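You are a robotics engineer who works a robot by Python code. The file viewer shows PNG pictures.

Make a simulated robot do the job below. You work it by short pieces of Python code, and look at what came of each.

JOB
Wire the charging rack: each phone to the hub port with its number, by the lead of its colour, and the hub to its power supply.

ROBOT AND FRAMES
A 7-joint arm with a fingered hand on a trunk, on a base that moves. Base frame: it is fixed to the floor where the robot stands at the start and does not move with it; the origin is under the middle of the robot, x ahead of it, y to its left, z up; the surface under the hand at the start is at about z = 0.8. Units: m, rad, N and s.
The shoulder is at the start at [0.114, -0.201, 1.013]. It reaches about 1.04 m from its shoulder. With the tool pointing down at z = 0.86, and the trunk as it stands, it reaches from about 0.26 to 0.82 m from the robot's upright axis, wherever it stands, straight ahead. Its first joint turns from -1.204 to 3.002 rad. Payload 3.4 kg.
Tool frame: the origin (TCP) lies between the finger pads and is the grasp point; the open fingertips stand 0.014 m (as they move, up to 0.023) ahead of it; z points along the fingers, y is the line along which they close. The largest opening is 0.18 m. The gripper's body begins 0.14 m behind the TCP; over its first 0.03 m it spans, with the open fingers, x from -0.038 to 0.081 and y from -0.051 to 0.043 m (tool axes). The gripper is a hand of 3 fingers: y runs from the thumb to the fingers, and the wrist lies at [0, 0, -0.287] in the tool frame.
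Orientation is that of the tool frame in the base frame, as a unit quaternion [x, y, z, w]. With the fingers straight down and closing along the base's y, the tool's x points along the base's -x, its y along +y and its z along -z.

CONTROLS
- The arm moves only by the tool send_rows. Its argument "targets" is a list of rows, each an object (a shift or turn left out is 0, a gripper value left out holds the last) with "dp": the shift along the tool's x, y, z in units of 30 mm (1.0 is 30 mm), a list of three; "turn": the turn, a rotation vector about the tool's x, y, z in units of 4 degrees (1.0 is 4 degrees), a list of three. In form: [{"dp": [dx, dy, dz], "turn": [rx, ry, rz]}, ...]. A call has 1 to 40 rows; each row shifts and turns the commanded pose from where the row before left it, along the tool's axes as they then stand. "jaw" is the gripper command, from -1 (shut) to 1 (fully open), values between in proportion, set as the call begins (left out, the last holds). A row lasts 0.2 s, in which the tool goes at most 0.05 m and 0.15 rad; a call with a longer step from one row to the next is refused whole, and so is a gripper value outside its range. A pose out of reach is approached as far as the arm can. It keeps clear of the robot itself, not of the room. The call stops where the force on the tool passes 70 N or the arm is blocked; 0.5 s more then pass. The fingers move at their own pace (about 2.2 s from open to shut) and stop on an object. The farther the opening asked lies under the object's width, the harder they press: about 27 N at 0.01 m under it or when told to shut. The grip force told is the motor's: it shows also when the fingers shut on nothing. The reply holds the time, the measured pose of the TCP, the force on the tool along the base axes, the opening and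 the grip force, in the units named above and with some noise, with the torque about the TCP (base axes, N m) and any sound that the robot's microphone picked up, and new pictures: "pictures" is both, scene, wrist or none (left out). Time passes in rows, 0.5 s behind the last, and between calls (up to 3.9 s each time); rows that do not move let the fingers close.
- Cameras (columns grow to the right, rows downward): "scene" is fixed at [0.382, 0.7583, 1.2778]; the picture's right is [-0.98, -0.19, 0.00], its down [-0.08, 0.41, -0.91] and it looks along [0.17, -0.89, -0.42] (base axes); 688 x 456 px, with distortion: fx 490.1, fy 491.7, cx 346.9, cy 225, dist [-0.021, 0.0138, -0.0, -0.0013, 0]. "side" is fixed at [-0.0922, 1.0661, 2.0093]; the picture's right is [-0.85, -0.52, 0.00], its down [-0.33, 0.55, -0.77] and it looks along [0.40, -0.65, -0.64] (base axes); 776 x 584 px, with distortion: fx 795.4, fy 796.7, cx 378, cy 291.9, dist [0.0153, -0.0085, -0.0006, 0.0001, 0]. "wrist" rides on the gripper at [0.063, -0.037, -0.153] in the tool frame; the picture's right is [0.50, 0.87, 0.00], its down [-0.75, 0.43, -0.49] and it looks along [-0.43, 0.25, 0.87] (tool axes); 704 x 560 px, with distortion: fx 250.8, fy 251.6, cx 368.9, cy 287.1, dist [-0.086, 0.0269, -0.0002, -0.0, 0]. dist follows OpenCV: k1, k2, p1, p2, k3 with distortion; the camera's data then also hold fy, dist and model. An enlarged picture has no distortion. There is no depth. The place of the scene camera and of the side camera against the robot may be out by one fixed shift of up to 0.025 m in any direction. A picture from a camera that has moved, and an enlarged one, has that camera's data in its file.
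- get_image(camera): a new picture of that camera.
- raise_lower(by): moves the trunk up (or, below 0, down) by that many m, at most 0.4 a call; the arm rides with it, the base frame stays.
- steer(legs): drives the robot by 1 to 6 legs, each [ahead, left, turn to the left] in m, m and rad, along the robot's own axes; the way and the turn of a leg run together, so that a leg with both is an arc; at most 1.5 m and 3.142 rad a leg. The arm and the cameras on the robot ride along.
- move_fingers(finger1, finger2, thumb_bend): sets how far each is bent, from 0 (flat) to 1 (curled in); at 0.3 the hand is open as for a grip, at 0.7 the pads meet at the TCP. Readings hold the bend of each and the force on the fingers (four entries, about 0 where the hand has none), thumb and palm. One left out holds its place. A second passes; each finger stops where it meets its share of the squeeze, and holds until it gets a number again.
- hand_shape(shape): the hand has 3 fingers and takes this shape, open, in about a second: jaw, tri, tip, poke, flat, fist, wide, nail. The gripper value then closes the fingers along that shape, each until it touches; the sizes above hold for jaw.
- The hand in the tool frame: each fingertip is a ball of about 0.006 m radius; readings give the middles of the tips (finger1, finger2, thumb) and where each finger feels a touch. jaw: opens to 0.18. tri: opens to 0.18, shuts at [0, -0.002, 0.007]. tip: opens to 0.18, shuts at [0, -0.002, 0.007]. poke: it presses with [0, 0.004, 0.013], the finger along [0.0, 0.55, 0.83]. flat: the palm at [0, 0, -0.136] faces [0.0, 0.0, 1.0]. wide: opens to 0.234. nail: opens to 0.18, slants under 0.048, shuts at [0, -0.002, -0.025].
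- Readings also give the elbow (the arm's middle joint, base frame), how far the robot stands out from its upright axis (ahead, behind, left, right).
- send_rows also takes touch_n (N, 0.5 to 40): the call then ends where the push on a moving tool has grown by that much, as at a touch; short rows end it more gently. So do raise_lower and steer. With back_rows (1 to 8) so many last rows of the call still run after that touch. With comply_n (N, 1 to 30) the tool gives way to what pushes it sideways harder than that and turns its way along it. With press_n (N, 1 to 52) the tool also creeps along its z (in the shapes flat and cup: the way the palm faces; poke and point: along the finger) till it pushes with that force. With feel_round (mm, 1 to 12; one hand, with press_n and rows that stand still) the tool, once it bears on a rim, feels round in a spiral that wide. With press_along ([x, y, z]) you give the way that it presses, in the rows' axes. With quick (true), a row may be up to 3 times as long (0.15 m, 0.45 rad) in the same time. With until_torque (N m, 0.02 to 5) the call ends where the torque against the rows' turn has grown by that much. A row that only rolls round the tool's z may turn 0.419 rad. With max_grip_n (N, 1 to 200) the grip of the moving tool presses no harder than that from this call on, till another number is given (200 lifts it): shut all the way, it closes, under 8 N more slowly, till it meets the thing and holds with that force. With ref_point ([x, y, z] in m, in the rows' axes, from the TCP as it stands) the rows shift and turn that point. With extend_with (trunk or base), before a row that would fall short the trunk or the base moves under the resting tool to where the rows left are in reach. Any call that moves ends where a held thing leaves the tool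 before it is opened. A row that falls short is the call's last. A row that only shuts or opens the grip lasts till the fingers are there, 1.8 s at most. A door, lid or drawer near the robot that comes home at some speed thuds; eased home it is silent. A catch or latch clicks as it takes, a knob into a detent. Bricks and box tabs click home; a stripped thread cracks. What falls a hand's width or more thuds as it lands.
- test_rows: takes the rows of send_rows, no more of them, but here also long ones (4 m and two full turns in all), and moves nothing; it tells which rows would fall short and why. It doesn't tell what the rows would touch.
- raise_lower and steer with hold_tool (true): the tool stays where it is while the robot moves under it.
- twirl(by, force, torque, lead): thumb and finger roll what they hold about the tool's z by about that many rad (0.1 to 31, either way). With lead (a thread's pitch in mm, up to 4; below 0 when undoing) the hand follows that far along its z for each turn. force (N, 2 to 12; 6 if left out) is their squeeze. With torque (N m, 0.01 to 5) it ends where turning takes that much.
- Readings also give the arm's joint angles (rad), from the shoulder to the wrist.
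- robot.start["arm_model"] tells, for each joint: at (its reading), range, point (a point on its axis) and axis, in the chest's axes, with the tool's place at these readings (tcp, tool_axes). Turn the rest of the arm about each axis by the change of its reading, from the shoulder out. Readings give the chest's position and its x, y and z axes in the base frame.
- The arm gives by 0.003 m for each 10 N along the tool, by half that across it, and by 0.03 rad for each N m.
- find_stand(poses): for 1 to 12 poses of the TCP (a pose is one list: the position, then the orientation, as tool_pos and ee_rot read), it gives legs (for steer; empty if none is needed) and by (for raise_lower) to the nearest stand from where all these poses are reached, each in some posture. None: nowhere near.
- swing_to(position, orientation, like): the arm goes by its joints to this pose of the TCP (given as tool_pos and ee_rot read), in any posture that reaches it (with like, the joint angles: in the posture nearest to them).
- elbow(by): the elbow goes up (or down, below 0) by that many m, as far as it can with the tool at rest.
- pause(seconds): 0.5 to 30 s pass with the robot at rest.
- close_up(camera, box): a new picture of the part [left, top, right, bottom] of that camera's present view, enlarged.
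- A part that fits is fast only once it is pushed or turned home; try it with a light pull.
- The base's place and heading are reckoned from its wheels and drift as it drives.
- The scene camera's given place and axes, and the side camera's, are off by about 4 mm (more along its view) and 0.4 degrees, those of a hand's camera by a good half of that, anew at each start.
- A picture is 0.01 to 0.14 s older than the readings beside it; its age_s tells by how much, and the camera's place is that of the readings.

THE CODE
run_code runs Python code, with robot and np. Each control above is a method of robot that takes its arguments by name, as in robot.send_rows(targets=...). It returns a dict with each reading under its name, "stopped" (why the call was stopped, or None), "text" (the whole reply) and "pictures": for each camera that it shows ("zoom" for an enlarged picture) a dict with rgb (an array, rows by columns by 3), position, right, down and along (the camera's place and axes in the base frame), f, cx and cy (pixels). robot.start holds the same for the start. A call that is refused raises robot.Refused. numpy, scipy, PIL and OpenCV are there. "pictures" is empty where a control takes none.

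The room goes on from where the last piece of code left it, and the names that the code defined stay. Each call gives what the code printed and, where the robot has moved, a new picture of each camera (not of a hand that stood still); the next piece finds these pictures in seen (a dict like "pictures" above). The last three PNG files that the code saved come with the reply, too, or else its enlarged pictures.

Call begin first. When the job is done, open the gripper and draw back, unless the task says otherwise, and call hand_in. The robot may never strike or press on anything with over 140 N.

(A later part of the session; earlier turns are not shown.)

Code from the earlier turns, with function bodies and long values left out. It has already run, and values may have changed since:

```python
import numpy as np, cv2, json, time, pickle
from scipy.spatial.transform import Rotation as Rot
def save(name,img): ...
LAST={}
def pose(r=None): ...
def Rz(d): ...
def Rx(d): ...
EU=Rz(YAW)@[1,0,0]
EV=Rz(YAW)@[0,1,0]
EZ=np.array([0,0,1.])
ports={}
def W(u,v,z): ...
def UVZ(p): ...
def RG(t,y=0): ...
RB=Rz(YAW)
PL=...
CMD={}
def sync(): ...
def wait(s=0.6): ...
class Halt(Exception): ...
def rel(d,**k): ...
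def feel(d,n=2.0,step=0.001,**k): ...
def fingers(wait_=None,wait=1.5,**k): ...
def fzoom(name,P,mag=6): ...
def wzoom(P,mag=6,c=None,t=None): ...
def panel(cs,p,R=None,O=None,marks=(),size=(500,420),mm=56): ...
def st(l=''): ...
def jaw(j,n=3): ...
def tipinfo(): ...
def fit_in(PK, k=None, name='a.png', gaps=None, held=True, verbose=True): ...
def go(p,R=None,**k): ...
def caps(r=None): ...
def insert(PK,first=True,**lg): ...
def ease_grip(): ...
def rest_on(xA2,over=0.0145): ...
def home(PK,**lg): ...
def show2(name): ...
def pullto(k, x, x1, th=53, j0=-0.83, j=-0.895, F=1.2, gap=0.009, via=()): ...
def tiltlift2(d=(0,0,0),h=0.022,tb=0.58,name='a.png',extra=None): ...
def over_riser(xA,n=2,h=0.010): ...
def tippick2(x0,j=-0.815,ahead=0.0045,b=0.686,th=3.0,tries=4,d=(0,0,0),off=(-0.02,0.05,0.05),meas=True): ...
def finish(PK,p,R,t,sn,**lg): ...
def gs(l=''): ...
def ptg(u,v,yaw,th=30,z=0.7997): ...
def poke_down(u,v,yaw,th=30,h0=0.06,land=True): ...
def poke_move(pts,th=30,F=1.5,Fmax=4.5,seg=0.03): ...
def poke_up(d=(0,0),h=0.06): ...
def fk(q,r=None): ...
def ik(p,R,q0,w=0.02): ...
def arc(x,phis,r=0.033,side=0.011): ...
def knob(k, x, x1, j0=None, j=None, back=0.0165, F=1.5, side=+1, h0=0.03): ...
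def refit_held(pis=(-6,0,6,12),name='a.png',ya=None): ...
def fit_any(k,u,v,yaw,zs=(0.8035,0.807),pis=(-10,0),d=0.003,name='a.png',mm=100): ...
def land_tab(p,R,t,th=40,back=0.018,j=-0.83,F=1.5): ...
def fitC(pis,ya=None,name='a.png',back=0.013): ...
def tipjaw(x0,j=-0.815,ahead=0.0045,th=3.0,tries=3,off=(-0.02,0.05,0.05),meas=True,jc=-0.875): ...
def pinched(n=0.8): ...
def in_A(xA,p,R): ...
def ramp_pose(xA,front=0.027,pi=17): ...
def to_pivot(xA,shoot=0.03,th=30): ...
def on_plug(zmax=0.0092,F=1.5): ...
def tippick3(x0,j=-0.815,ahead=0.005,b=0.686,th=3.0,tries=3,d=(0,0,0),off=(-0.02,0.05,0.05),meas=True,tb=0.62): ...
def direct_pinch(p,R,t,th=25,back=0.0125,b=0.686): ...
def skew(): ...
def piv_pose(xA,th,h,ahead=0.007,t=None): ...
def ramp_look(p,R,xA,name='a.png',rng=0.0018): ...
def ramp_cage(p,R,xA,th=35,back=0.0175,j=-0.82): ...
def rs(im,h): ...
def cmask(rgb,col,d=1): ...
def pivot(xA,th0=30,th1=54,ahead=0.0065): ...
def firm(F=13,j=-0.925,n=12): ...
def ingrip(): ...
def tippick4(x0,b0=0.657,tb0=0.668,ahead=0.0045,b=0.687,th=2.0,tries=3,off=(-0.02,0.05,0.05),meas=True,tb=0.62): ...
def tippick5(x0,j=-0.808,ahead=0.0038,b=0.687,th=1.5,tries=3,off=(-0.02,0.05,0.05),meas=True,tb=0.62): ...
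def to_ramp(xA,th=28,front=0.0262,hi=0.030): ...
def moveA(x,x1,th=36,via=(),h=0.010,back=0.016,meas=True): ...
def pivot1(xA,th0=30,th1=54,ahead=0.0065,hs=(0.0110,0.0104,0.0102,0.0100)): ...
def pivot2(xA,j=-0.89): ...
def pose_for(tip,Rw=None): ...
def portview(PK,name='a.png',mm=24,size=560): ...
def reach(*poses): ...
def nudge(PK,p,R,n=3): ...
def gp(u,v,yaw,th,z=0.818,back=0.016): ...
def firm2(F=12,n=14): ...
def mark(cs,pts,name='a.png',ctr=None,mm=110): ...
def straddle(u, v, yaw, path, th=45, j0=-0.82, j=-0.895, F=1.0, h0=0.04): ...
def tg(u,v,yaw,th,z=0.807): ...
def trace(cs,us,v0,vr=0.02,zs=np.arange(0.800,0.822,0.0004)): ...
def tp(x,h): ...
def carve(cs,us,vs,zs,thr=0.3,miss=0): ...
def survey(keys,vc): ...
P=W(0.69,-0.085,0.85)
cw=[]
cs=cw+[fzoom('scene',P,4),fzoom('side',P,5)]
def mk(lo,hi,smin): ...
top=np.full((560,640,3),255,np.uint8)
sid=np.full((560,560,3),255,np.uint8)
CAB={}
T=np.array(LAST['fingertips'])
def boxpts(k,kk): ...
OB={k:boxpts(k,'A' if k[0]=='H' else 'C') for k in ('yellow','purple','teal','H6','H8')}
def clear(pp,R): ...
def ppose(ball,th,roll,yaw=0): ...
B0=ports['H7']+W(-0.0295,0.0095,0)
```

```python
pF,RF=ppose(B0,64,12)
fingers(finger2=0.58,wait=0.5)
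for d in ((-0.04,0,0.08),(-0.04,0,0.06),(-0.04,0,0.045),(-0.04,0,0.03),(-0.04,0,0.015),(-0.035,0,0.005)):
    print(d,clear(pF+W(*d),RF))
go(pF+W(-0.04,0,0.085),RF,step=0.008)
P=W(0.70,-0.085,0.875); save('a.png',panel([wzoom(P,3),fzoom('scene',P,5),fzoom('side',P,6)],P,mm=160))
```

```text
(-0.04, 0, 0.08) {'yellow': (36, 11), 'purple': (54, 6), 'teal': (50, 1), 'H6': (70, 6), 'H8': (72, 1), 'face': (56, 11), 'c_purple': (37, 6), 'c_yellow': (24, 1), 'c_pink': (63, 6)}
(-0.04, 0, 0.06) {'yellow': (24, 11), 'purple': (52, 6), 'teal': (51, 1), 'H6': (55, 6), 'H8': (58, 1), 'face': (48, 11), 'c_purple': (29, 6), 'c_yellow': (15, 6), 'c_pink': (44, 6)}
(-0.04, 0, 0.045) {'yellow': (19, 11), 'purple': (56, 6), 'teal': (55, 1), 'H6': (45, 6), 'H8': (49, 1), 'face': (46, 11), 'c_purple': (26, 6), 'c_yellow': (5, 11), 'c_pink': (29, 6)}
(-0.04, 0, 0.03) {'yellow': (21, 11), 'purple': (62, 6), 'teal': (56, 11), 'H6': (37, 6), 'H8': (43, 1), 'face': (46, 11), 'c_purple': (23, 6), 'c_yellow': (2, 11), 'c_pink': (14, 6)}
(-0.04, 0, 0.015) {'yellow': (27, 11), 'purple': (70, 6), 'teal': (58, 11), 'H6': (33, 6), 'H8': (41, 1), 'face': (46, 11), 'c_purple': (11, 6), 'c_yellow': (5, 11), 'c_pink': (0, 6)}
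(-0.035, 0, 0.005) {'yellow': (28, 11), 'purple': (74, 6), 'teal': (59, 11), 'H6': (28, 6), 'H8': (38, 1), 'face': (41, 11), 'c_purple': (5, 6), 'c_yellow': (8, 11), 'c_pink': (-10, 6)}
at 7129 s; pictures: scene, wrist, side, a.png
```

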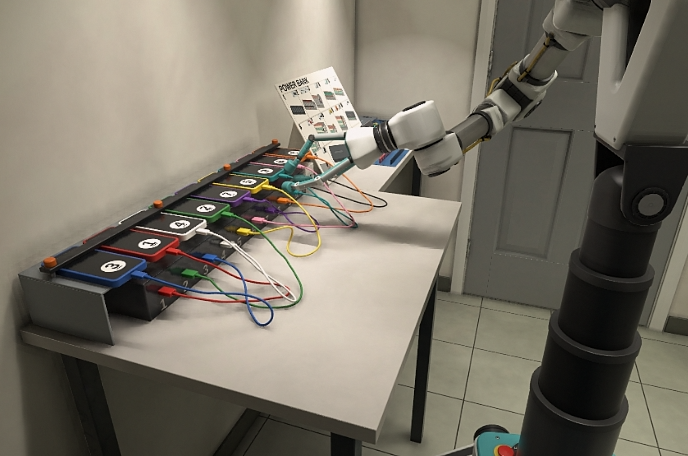

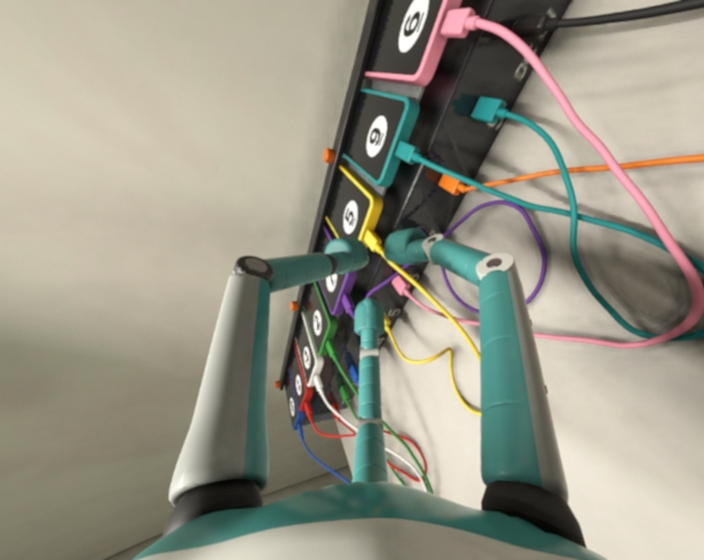

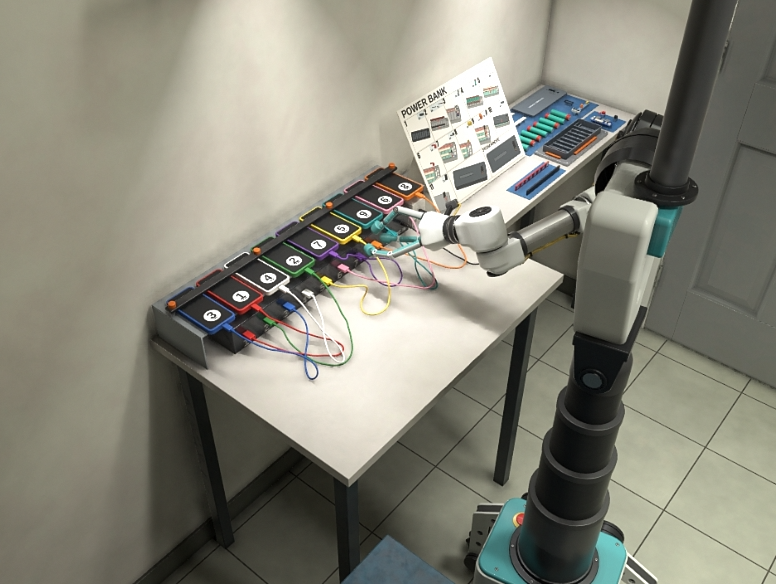

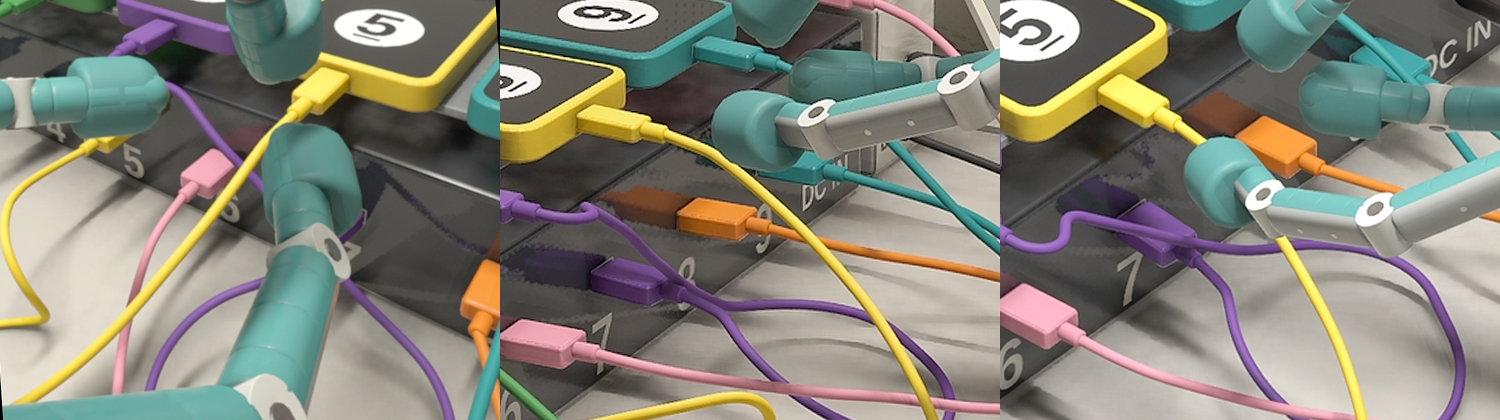

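```python
print(np.round(UVZ(LAST['elbow']),3))
try:
    go(pF+W(-0.04,-0.003,0.02),RF,step=0.004,touch_n=3,w=0)
    fingers(finger2=0.665,wait=0.5)
    go(pF+W(-0.015,0.003,0.0),RF,step=0.003,touch_n=3); st('behind'); print(np.round(UVZ(LAST['elbow']),3))
except Halt as e: print('HALT',e)
def balls():
    p,R=pose(); return np.round(np.array([UVZ(p+R@np.array(t)-ports['H7']) for t in LAST['fingertips']])*1000,1)
print(balls())
P=W(0.728,-0.09,0.842); pp,Rr=pose(); mk_=[pp+Rr@np.array(t) for t in LAST['fingertips']]
save('a.png',panel([wzoom(P),fzoom('scene',P),fzoom('side',P)],P,mm=80,marks=mk_))
```

```text
[ 0.256 -0.434  1.071]
behind p [708.8 -90.4 845.6] F [-0.1  0.1  0.3] b [0.65, 0.66, 0.69] ff [0.1, 0.0, 0.0] touch []
[ 0.252 -0.409  1.046]
[[-46.9 -10.2  -7.9]
 [-45.7  18.2  -0.7]
 [-39.7   1.   10.9]]
at 7138 s; pictures: scene, wrist, side, a.png
```

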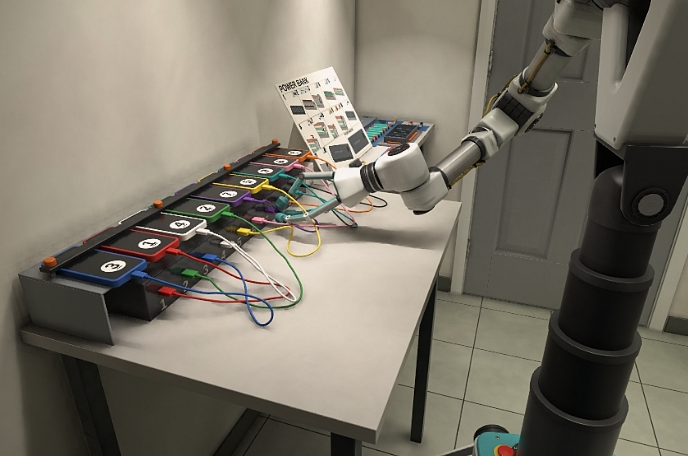

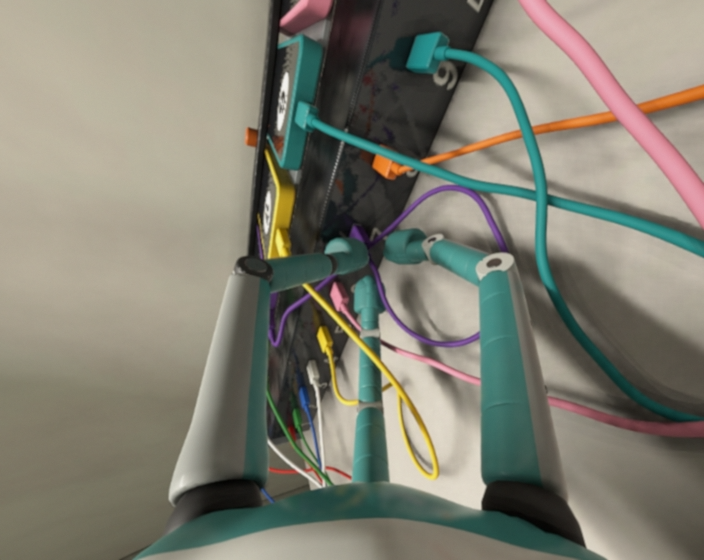

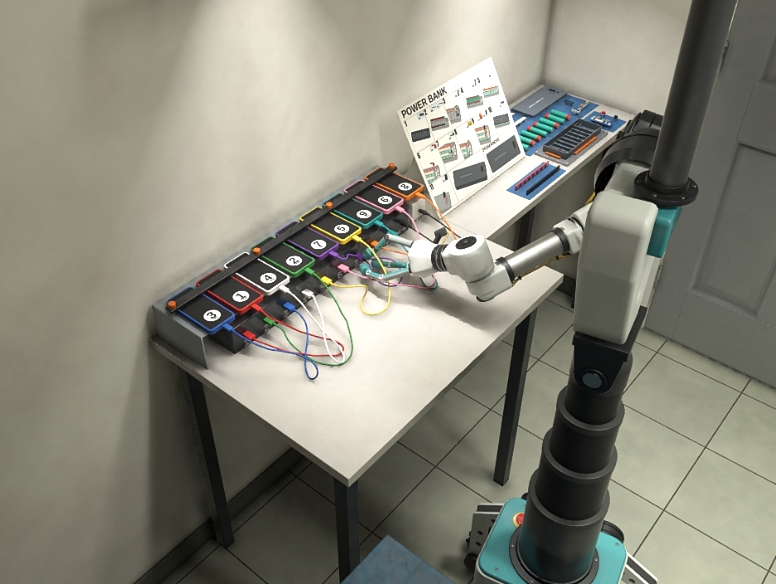

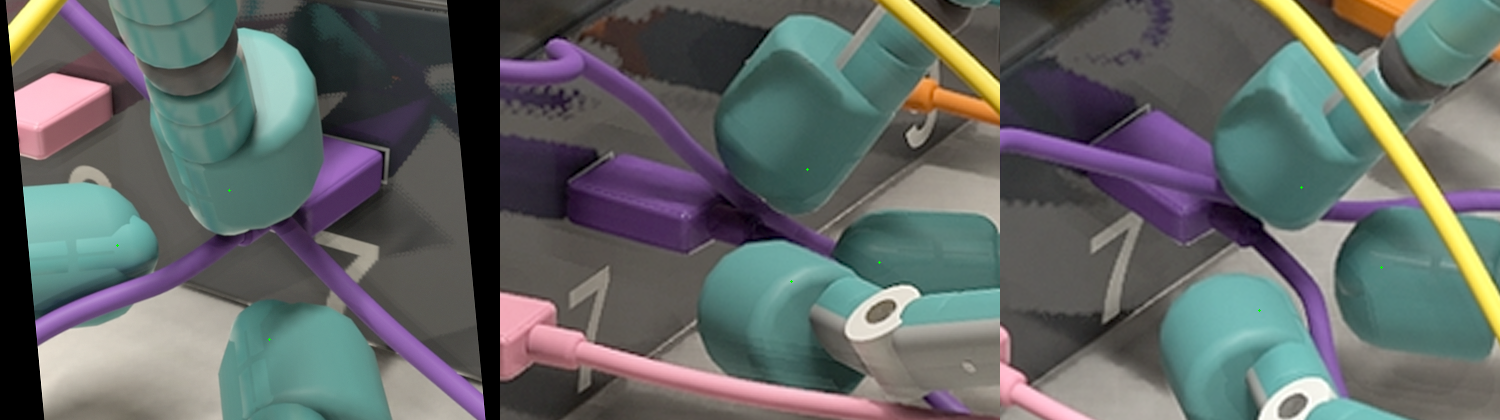

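```python
def ball_to(b,**k):
    e=(np.array(b)-balls()[1])/1000; p,R=pose(); return go(p+e@RB.T,CMD['R'],**k)
try:
    fingers(thumb_bend=0.675,wait=0.5)
    ball_to((-35,13,0),step=0.002,touch_n=2.5); print(balls()); 
    ball_to((-33,12.5,0),step=0.002,touch_n=2.5); print(balls()); st('near')
    feel(0.006*EU,2.5); print(balls()); st('touch')
except Halt as e: print('HALT',e)
P=W(0.735,-0.09,0.842); pp,Rr=pose(); mk_=[pp+Rr@np.array(t) for t in LAST['fingertips']]
save('a.png',panel([wzoom(P),fzoom('scene',P),fzoom('side',P)],P,mm=70,marks=mk_))
```

```text
[[-36.7 -14.2  -7.6]
 [-35.5  14.1  -0.4]
 [-27.3  -3.7  14.1]]
[[-33.8 -15.6  -5.9]
 [-32.6  12.7   1.3]
 [-24.3  -5.1  15.8]]
near p [721.9 -95.8 847.6] F [-0.  -0.   0.4] b [0.65, 0.66, 0.67] ff [0.0, 0.0, 0.0] touch []
[[-29.4 -17.1  -6.1]
 [-28.8  12.8  -0.2]
 [-20.   -6.6  15.6]]
touch p [726.3 -97.3 847.4] F [-1.1  0.4 -0.3] b [0.65, 0.65, 0.67] ff [0.0, 0.1, 0.0] touch []
at 7146 s; pictures: scene, wrist, side, a.png
```

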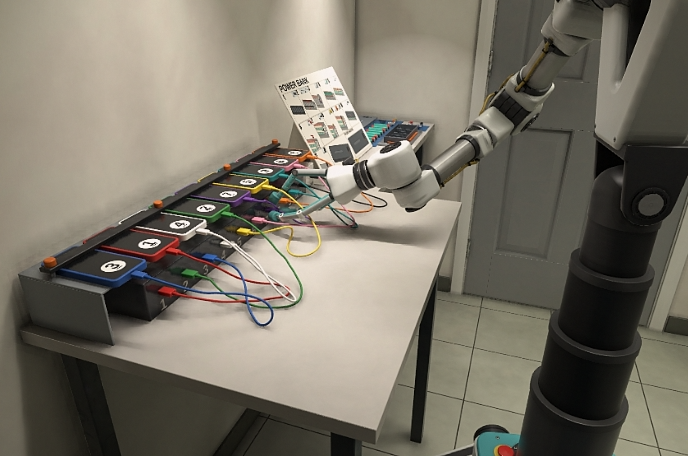

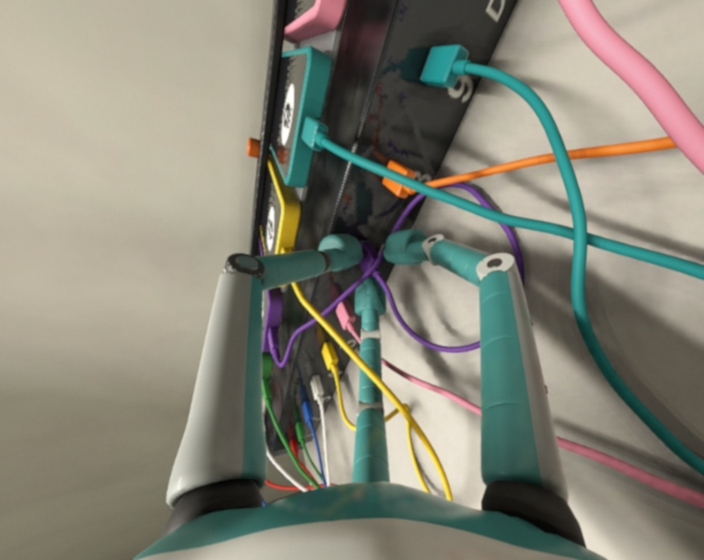

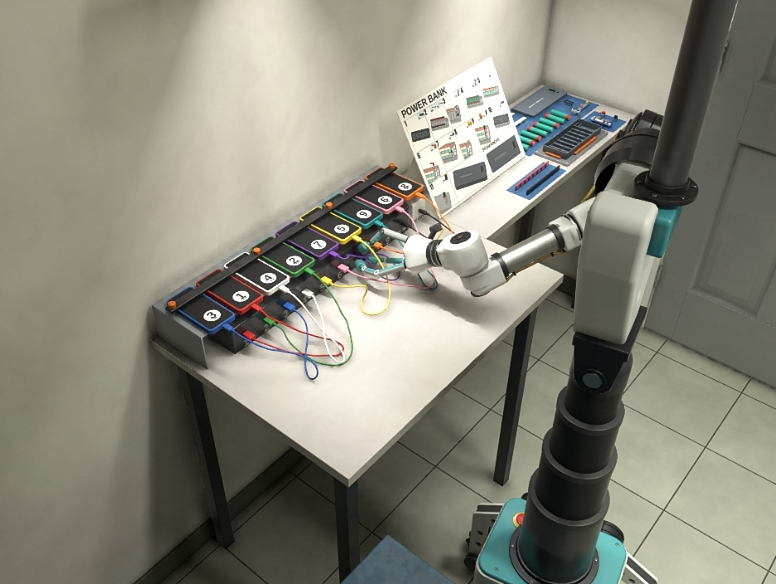

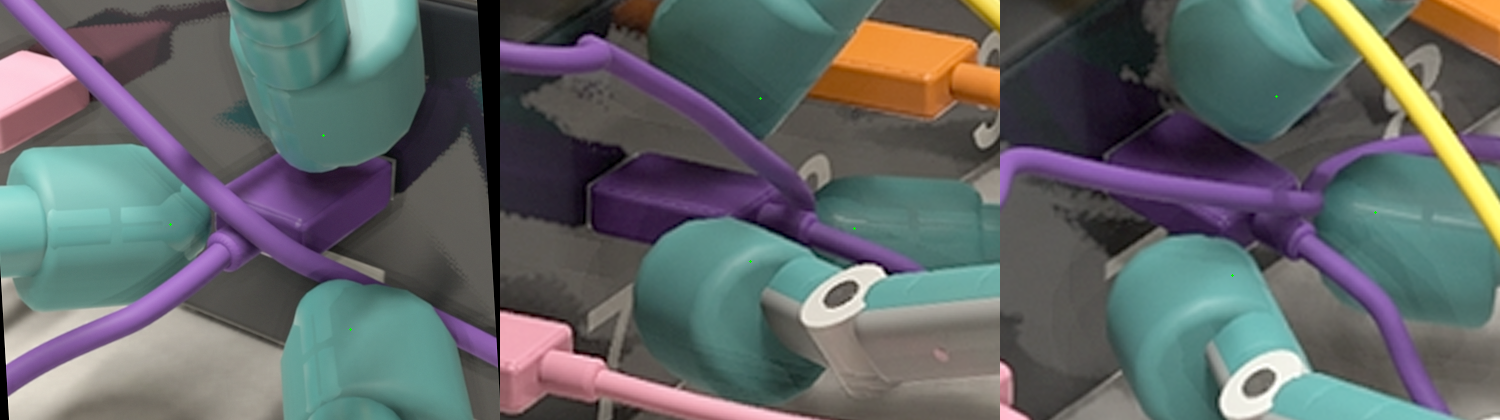

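```python
p,R,t,img=fit_in('H7','A',held=False,gaps=np.arange(-0.4,4,0.6)); wait(0.5); st('now'); print(balls())
```

```text
no sockets seen
  in H7 front [-0.86  0.1   0.07] rpy [ 1.5  1.1 -2.4] [0.47, 0.44, 0.46] t [0. 0. 0.]
now p [726.2 -96.8 847.4] F [-0.3  0.1  0.3] b [0.65, 0.66, 0.67] ff [0.0, 0.6, 0.1] touch [None, [-9.4, 5.9, 8.1], None]
[[-29.4 -16.5  -6.1]
 [-28.9  12.5   0.7]
 [-20.1  -6.1  15.6]]
at 7147 s; pictures: scene, wrist, side, a.png
```

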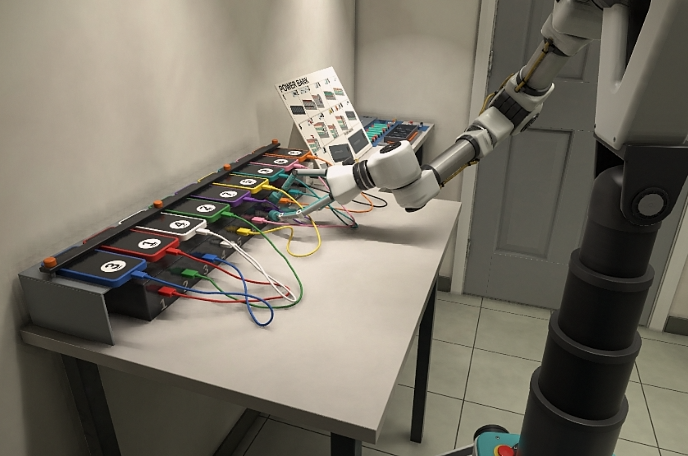

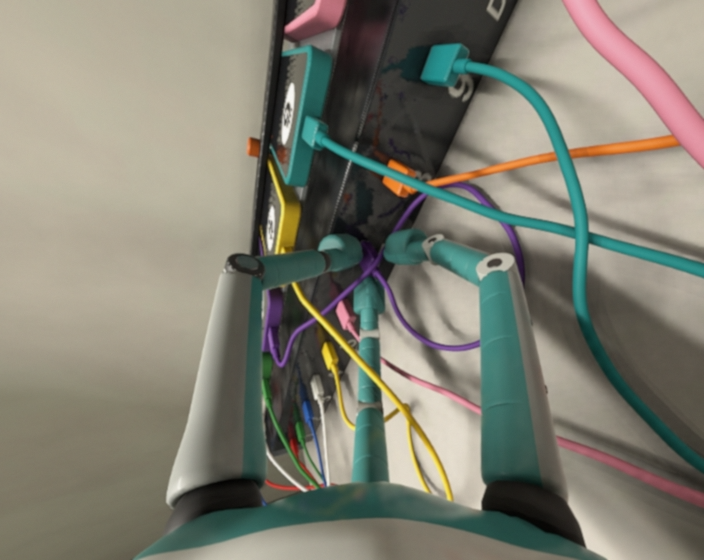

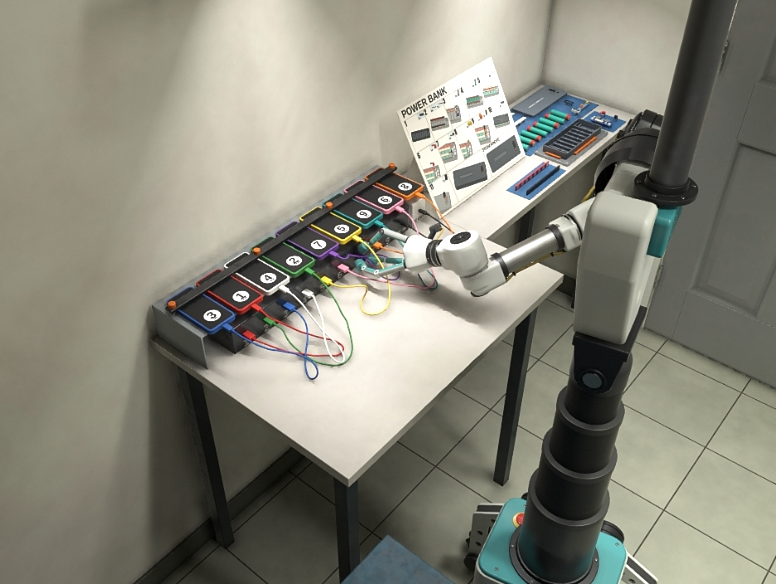

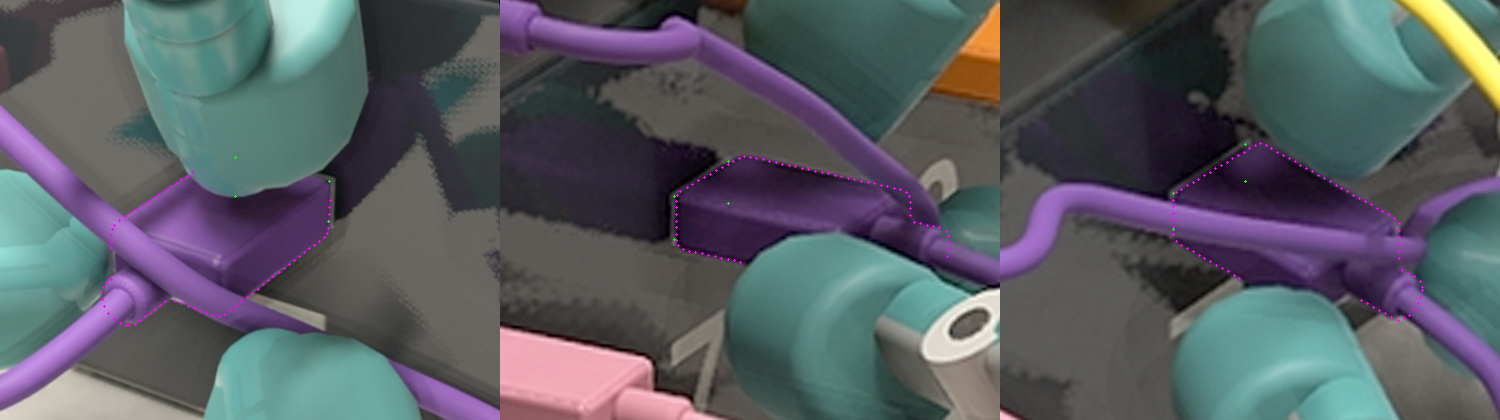

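```python
log=[]
try:
    rel(-0.001*EU,lrn=False)
    ball_to((-30.5,10.0,0),step=0.001,lrn=False); wait(0.5); print(balls()[1],np.round(UVZ(LAST['mean force']),1))
    for i in range(12):
        b=balls()[1]; d=0.0012*EU-np.clip((b[1]-9.8)*0.0003,-0.0005,0.0005)*EV-np.clip(b[2]*0.0003,-0.0005,0.0005)*EZ
        rel(d,lrn=False,w=0,soft=True); txt=LAST['text']; wait(0.5); txt+=LAST['text']; F=UVZ(LAST['mean force']); b=balls()
        print(b[1],np.round(F,1),LAST['finger forces'],b[2][0],'SNAP' if 'snap' in txt else '')
        if F[0]<-9.5 or abs(F[1])>5 or b[1][0]>-26.3 or b[2][0]>-14.5 or LAST['finger forces'][4]>1.5: break
except Halt as e: print('HALT',e)
p,R,t,img=fit_in('H7','A',held=False,gaps=np.arange(-0.4,4,0.6))
```

```text
[-29.5   9.4   0.6] [-0.9  0.3  0.1]
[-29.1  10.5  -0.6] [-1.2  0.4  0.2] [0.0, 0.7, 0.1, 0.1, 0.1, 0.1] -18.9 
[-25.6   8.1  -0.3] [-1.4  0.3  0.4] [0.1, 0.5, 0.0, 0.1, 0.0, 0.1] -19.2 
no sockets seen
  in H7 front [-0.82 -1.15 -0.41] rpy [-0.1 -0.   7.3] [0.4, 0.43, 0.43] t [0. 0. 0.]
at 7153 s; pictures: scene, wrist, side, a.png
```

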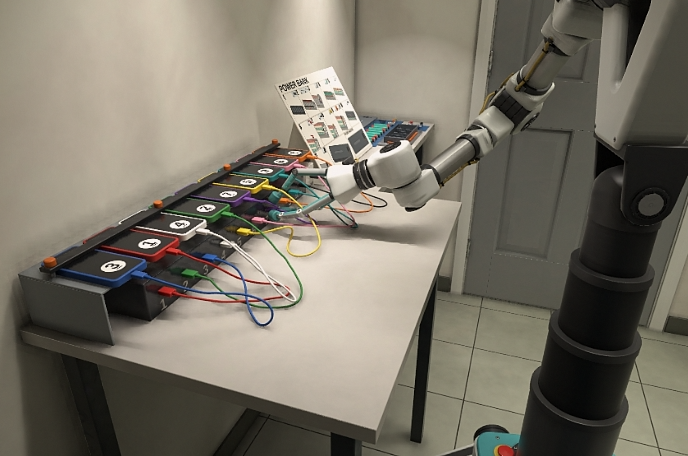

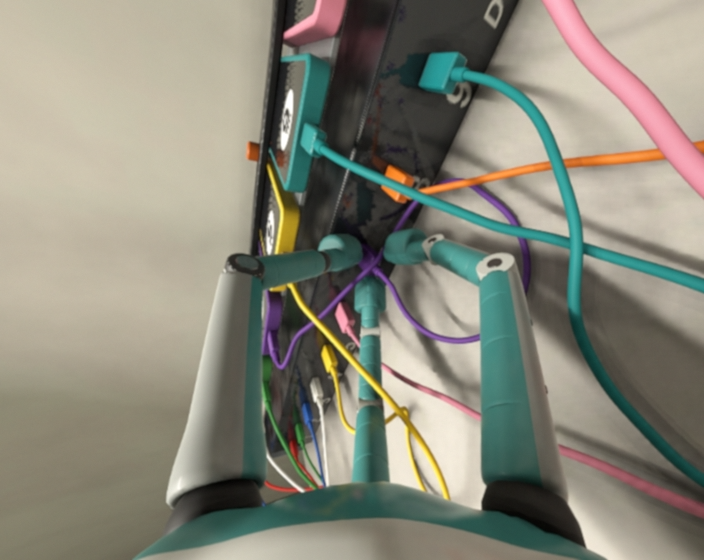

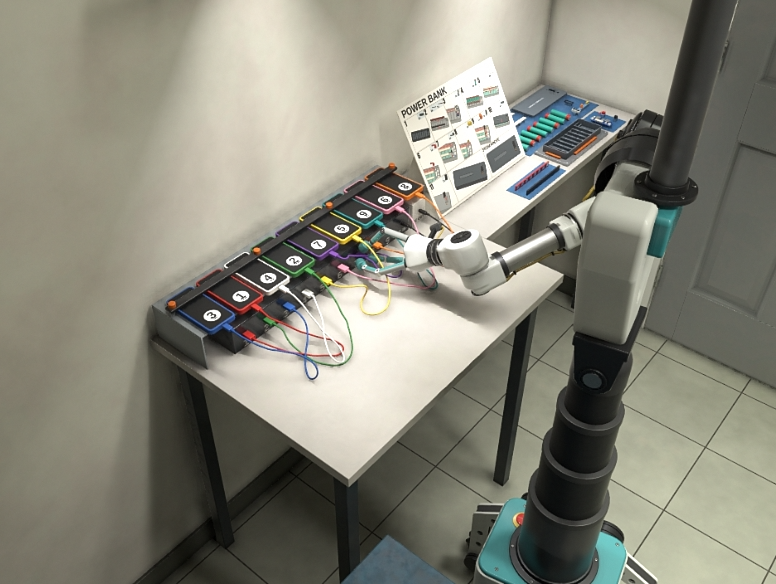

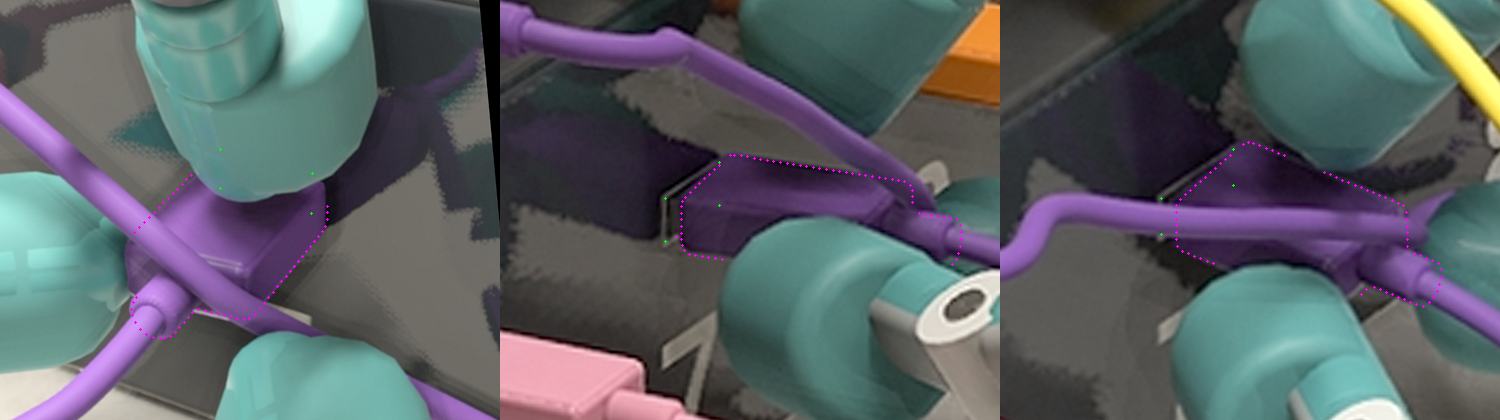

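```python
def mid_to(b,R=None,**k):
    R=CMD['R'] if R is None else R; T=np.array(LAST['fingertips'])[:2].mean(0); return go(ports['H7']+np.array(b)/1000@RB.T-R@T,R,**k)
R2=ppose(B0,66,4)[1]
def look(mm=70):
    P=W(0.735,-0.09,0.842); pp,Rr=pose(); mk_=[pp+Rr@np.array(t) for t in LAST['fingertips']]
    return panel([wzoom(P),fzoom('scene',P),fzoom('side',P)],P,mm=mm,marks=mk_)
try:
    rel(W(-0.004,0.003,0),step=0.002,lrn=False,w=0); rel(W(-0.012,0.0,0),step=0.003,lrn=False)
    fingers(finger1=0.665,finger2=0.665,thumb_bend=0.655,wait=0.5)
    mid_to((-42,0,-10),R2,step=0.003,touch_n=3); print(balls()); im1=look()
    print(clear(pose()[0]+0.012*EU,R2),clear(pose()[0]+0.014*EU+0.01*EZ,R2))
    save('a.png',im1)
except Halt as e: print('HALT',e); save('a.png',look())
```

```text
[[-42.3 -16.1 -10.8]
 [-41.   12.7  -9.7]
 [-32.1  -3.3  13.3]]
{'yellow': (7, 13), 'purple': (78, 6), 'teal': (51, 13), 'H6': (18, 6), 'H8': (17, 1), 'face': (3, 11), 'c_purple': (-12, 1), 'c_yellow': (5, 13), 'c_pink': (-6, 8)} {'yellow': (4, 12), 'purple': (71, 6), 'teal': (49, 11), 'H6': (16, 6), 'H8': (14, 1), 'face': (1, 11), 'c_purple': (-7, 1), 'c_yellow': (5, 13), 'c_pink': (2, 8)}
at 7160 s; pictures: scene, wrist, side, a.png
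```

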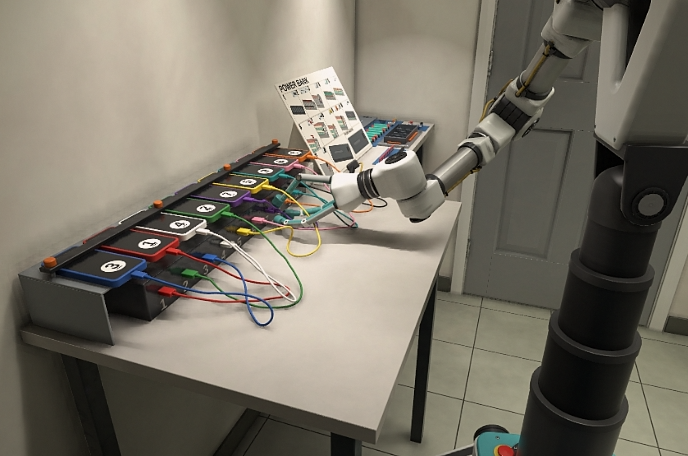

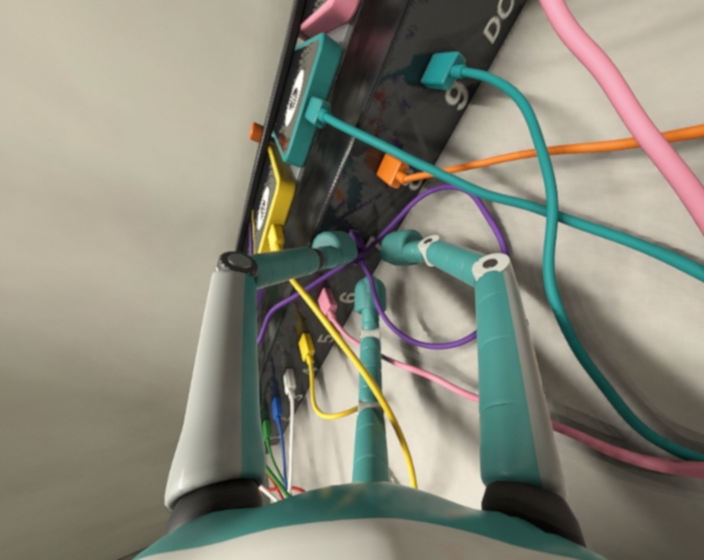

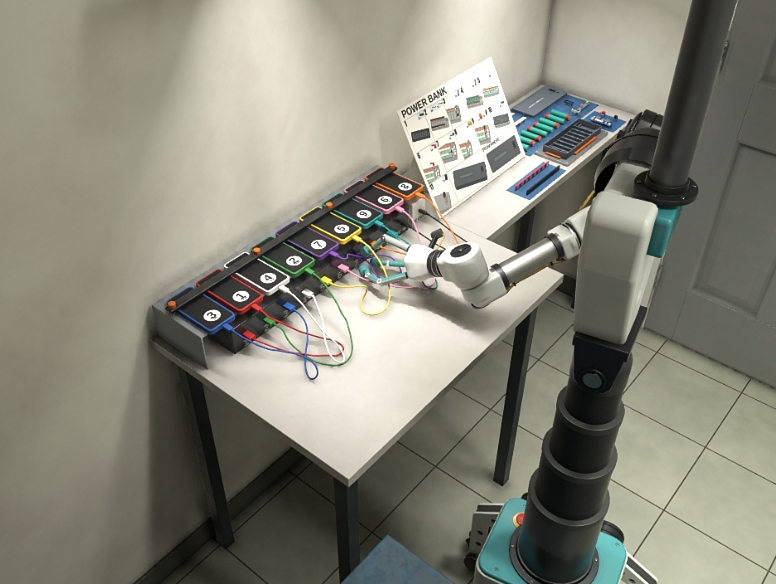

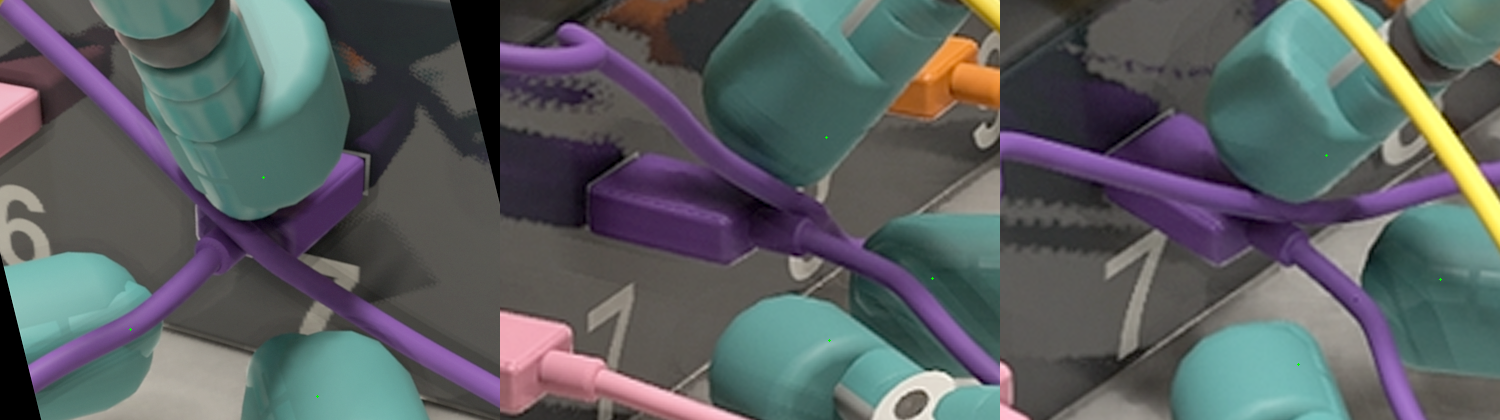

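```python
try:
    fingers(finger1=0.678,finger2=0.672,wait=0.5)
    mid_to((-40,0.5,-12),step=0.002,touch_n=2.5,w=0)
    mid_to((-31.5,0.5,-12),step=0.002,touch_n=2.5); print(balls()); st('under'); im1=look()
    mid_to((-31.5,0.5,-5),step=0.0015,touch_n=2.5); fingers(thumb_bend=0.668,wait=0.5)
    mid_to((-31.5,0.5,0),step=0.0015,touch_n=2.5); print(balls()); st('level')
    save('a.png',np.vstack([im1,look()]))
except Halt as e: print('HALT',e); save('a.png',look())
```

```text
[[-29.8 -10.6 -12.1]
 [-29.4  13.4 -10.4]
 [-20.7  -0.2  10.4]]
under p [724.2 -92.  836.2] F [-0.1 -0.1  0.1] b [0.67, 0.67, 0.65] ff [0.0, 0.0, 0.0] touch []
[[-29.9 -10.9  -2.5]
 [-30.   13.5  -0.5]
 [-21.5  -0.3  17.6]]
level p [724.1 -92.2 845.8] F [ 0.1  0.1 -0. ] b [0.67, 0.67, 0.66] ff [0.1, 0.0, 0.1] touch []
at 7170 s; pictures: scene, wrist, side, a.png
```

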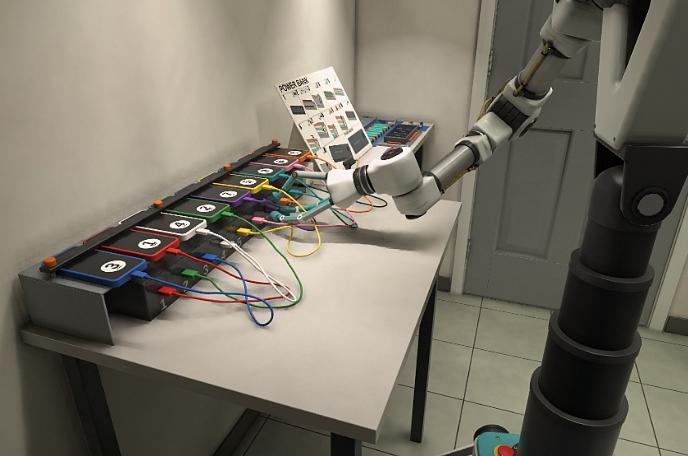

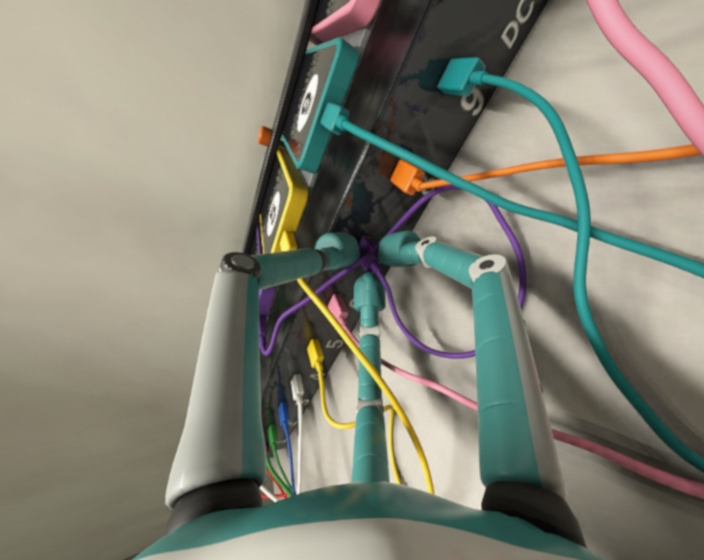

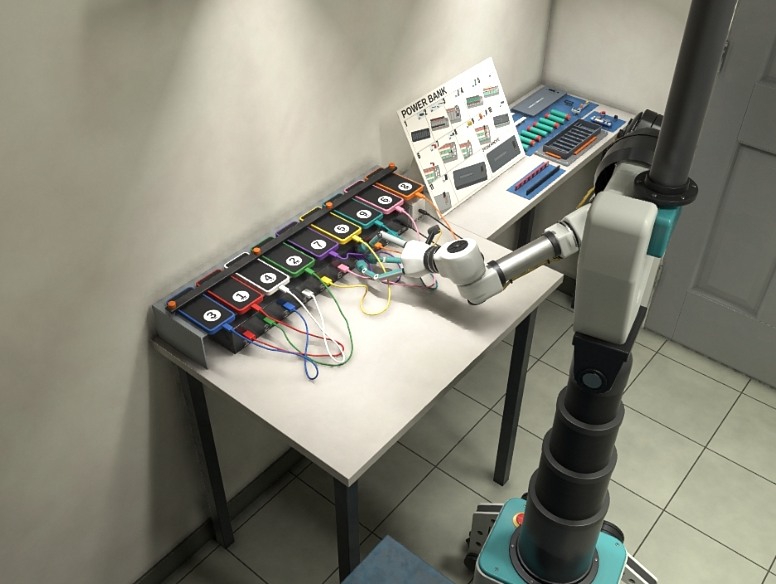

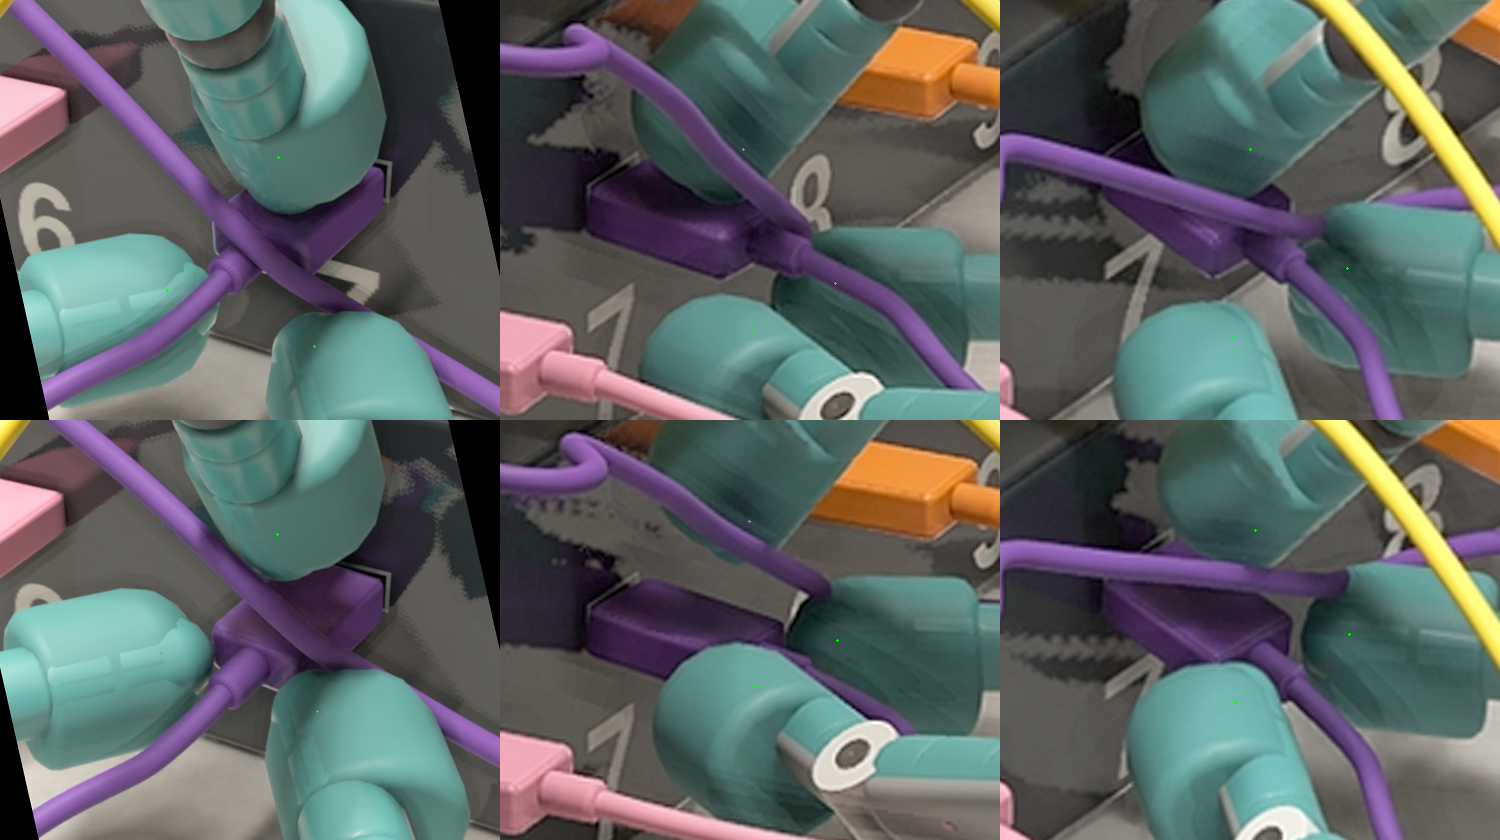

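```python
try:
    mid_to((-31.5,1.0,-2),step=0.0015,touch_n=2.5)
    jaw(-0.895,3); wait(0.5); st('narrowed '+tipinfo()); print(balls())
    p,R,t,img=fit_in('H7','A',held=False,gaps=np.arange(-0.4,4,0.6))
    print('rear',np.round(UVZ(p-0.024*R[:,0]-ports['H7'])*1000,1))
    save('a.png',np.vstack([img,look()]))
except Halt as e: print('HALT',e); save('a.png',look())
```

```text
narrowed x [ 7.8 -8.3] h [36.9 39.1] p [722.1 -93.  845. ] F [-2.7  0.4 -0.1] b [0.68, 0.69, 0.68] ff [2.6, 1.3, 0.0] touch [[6.9, 2.8, 11.8], [-6.0, 2.5, 11.2], None]
[[-32.   -7.4  -2.7]
 [-30.7   8.6  -0.5]
 [-25.8  -0.9  13.5]]
no sockets seen
  in H7 front [-0.3 -0.2 -0.2] rpy [-0.  -4.2  4.7] [0.26, 0.51, 0.45] t [0. 0. 0.]
rear [-24.2  -2.2  -1.9]
at 7173 s; pictures: scene, wrist, side, a.png
```

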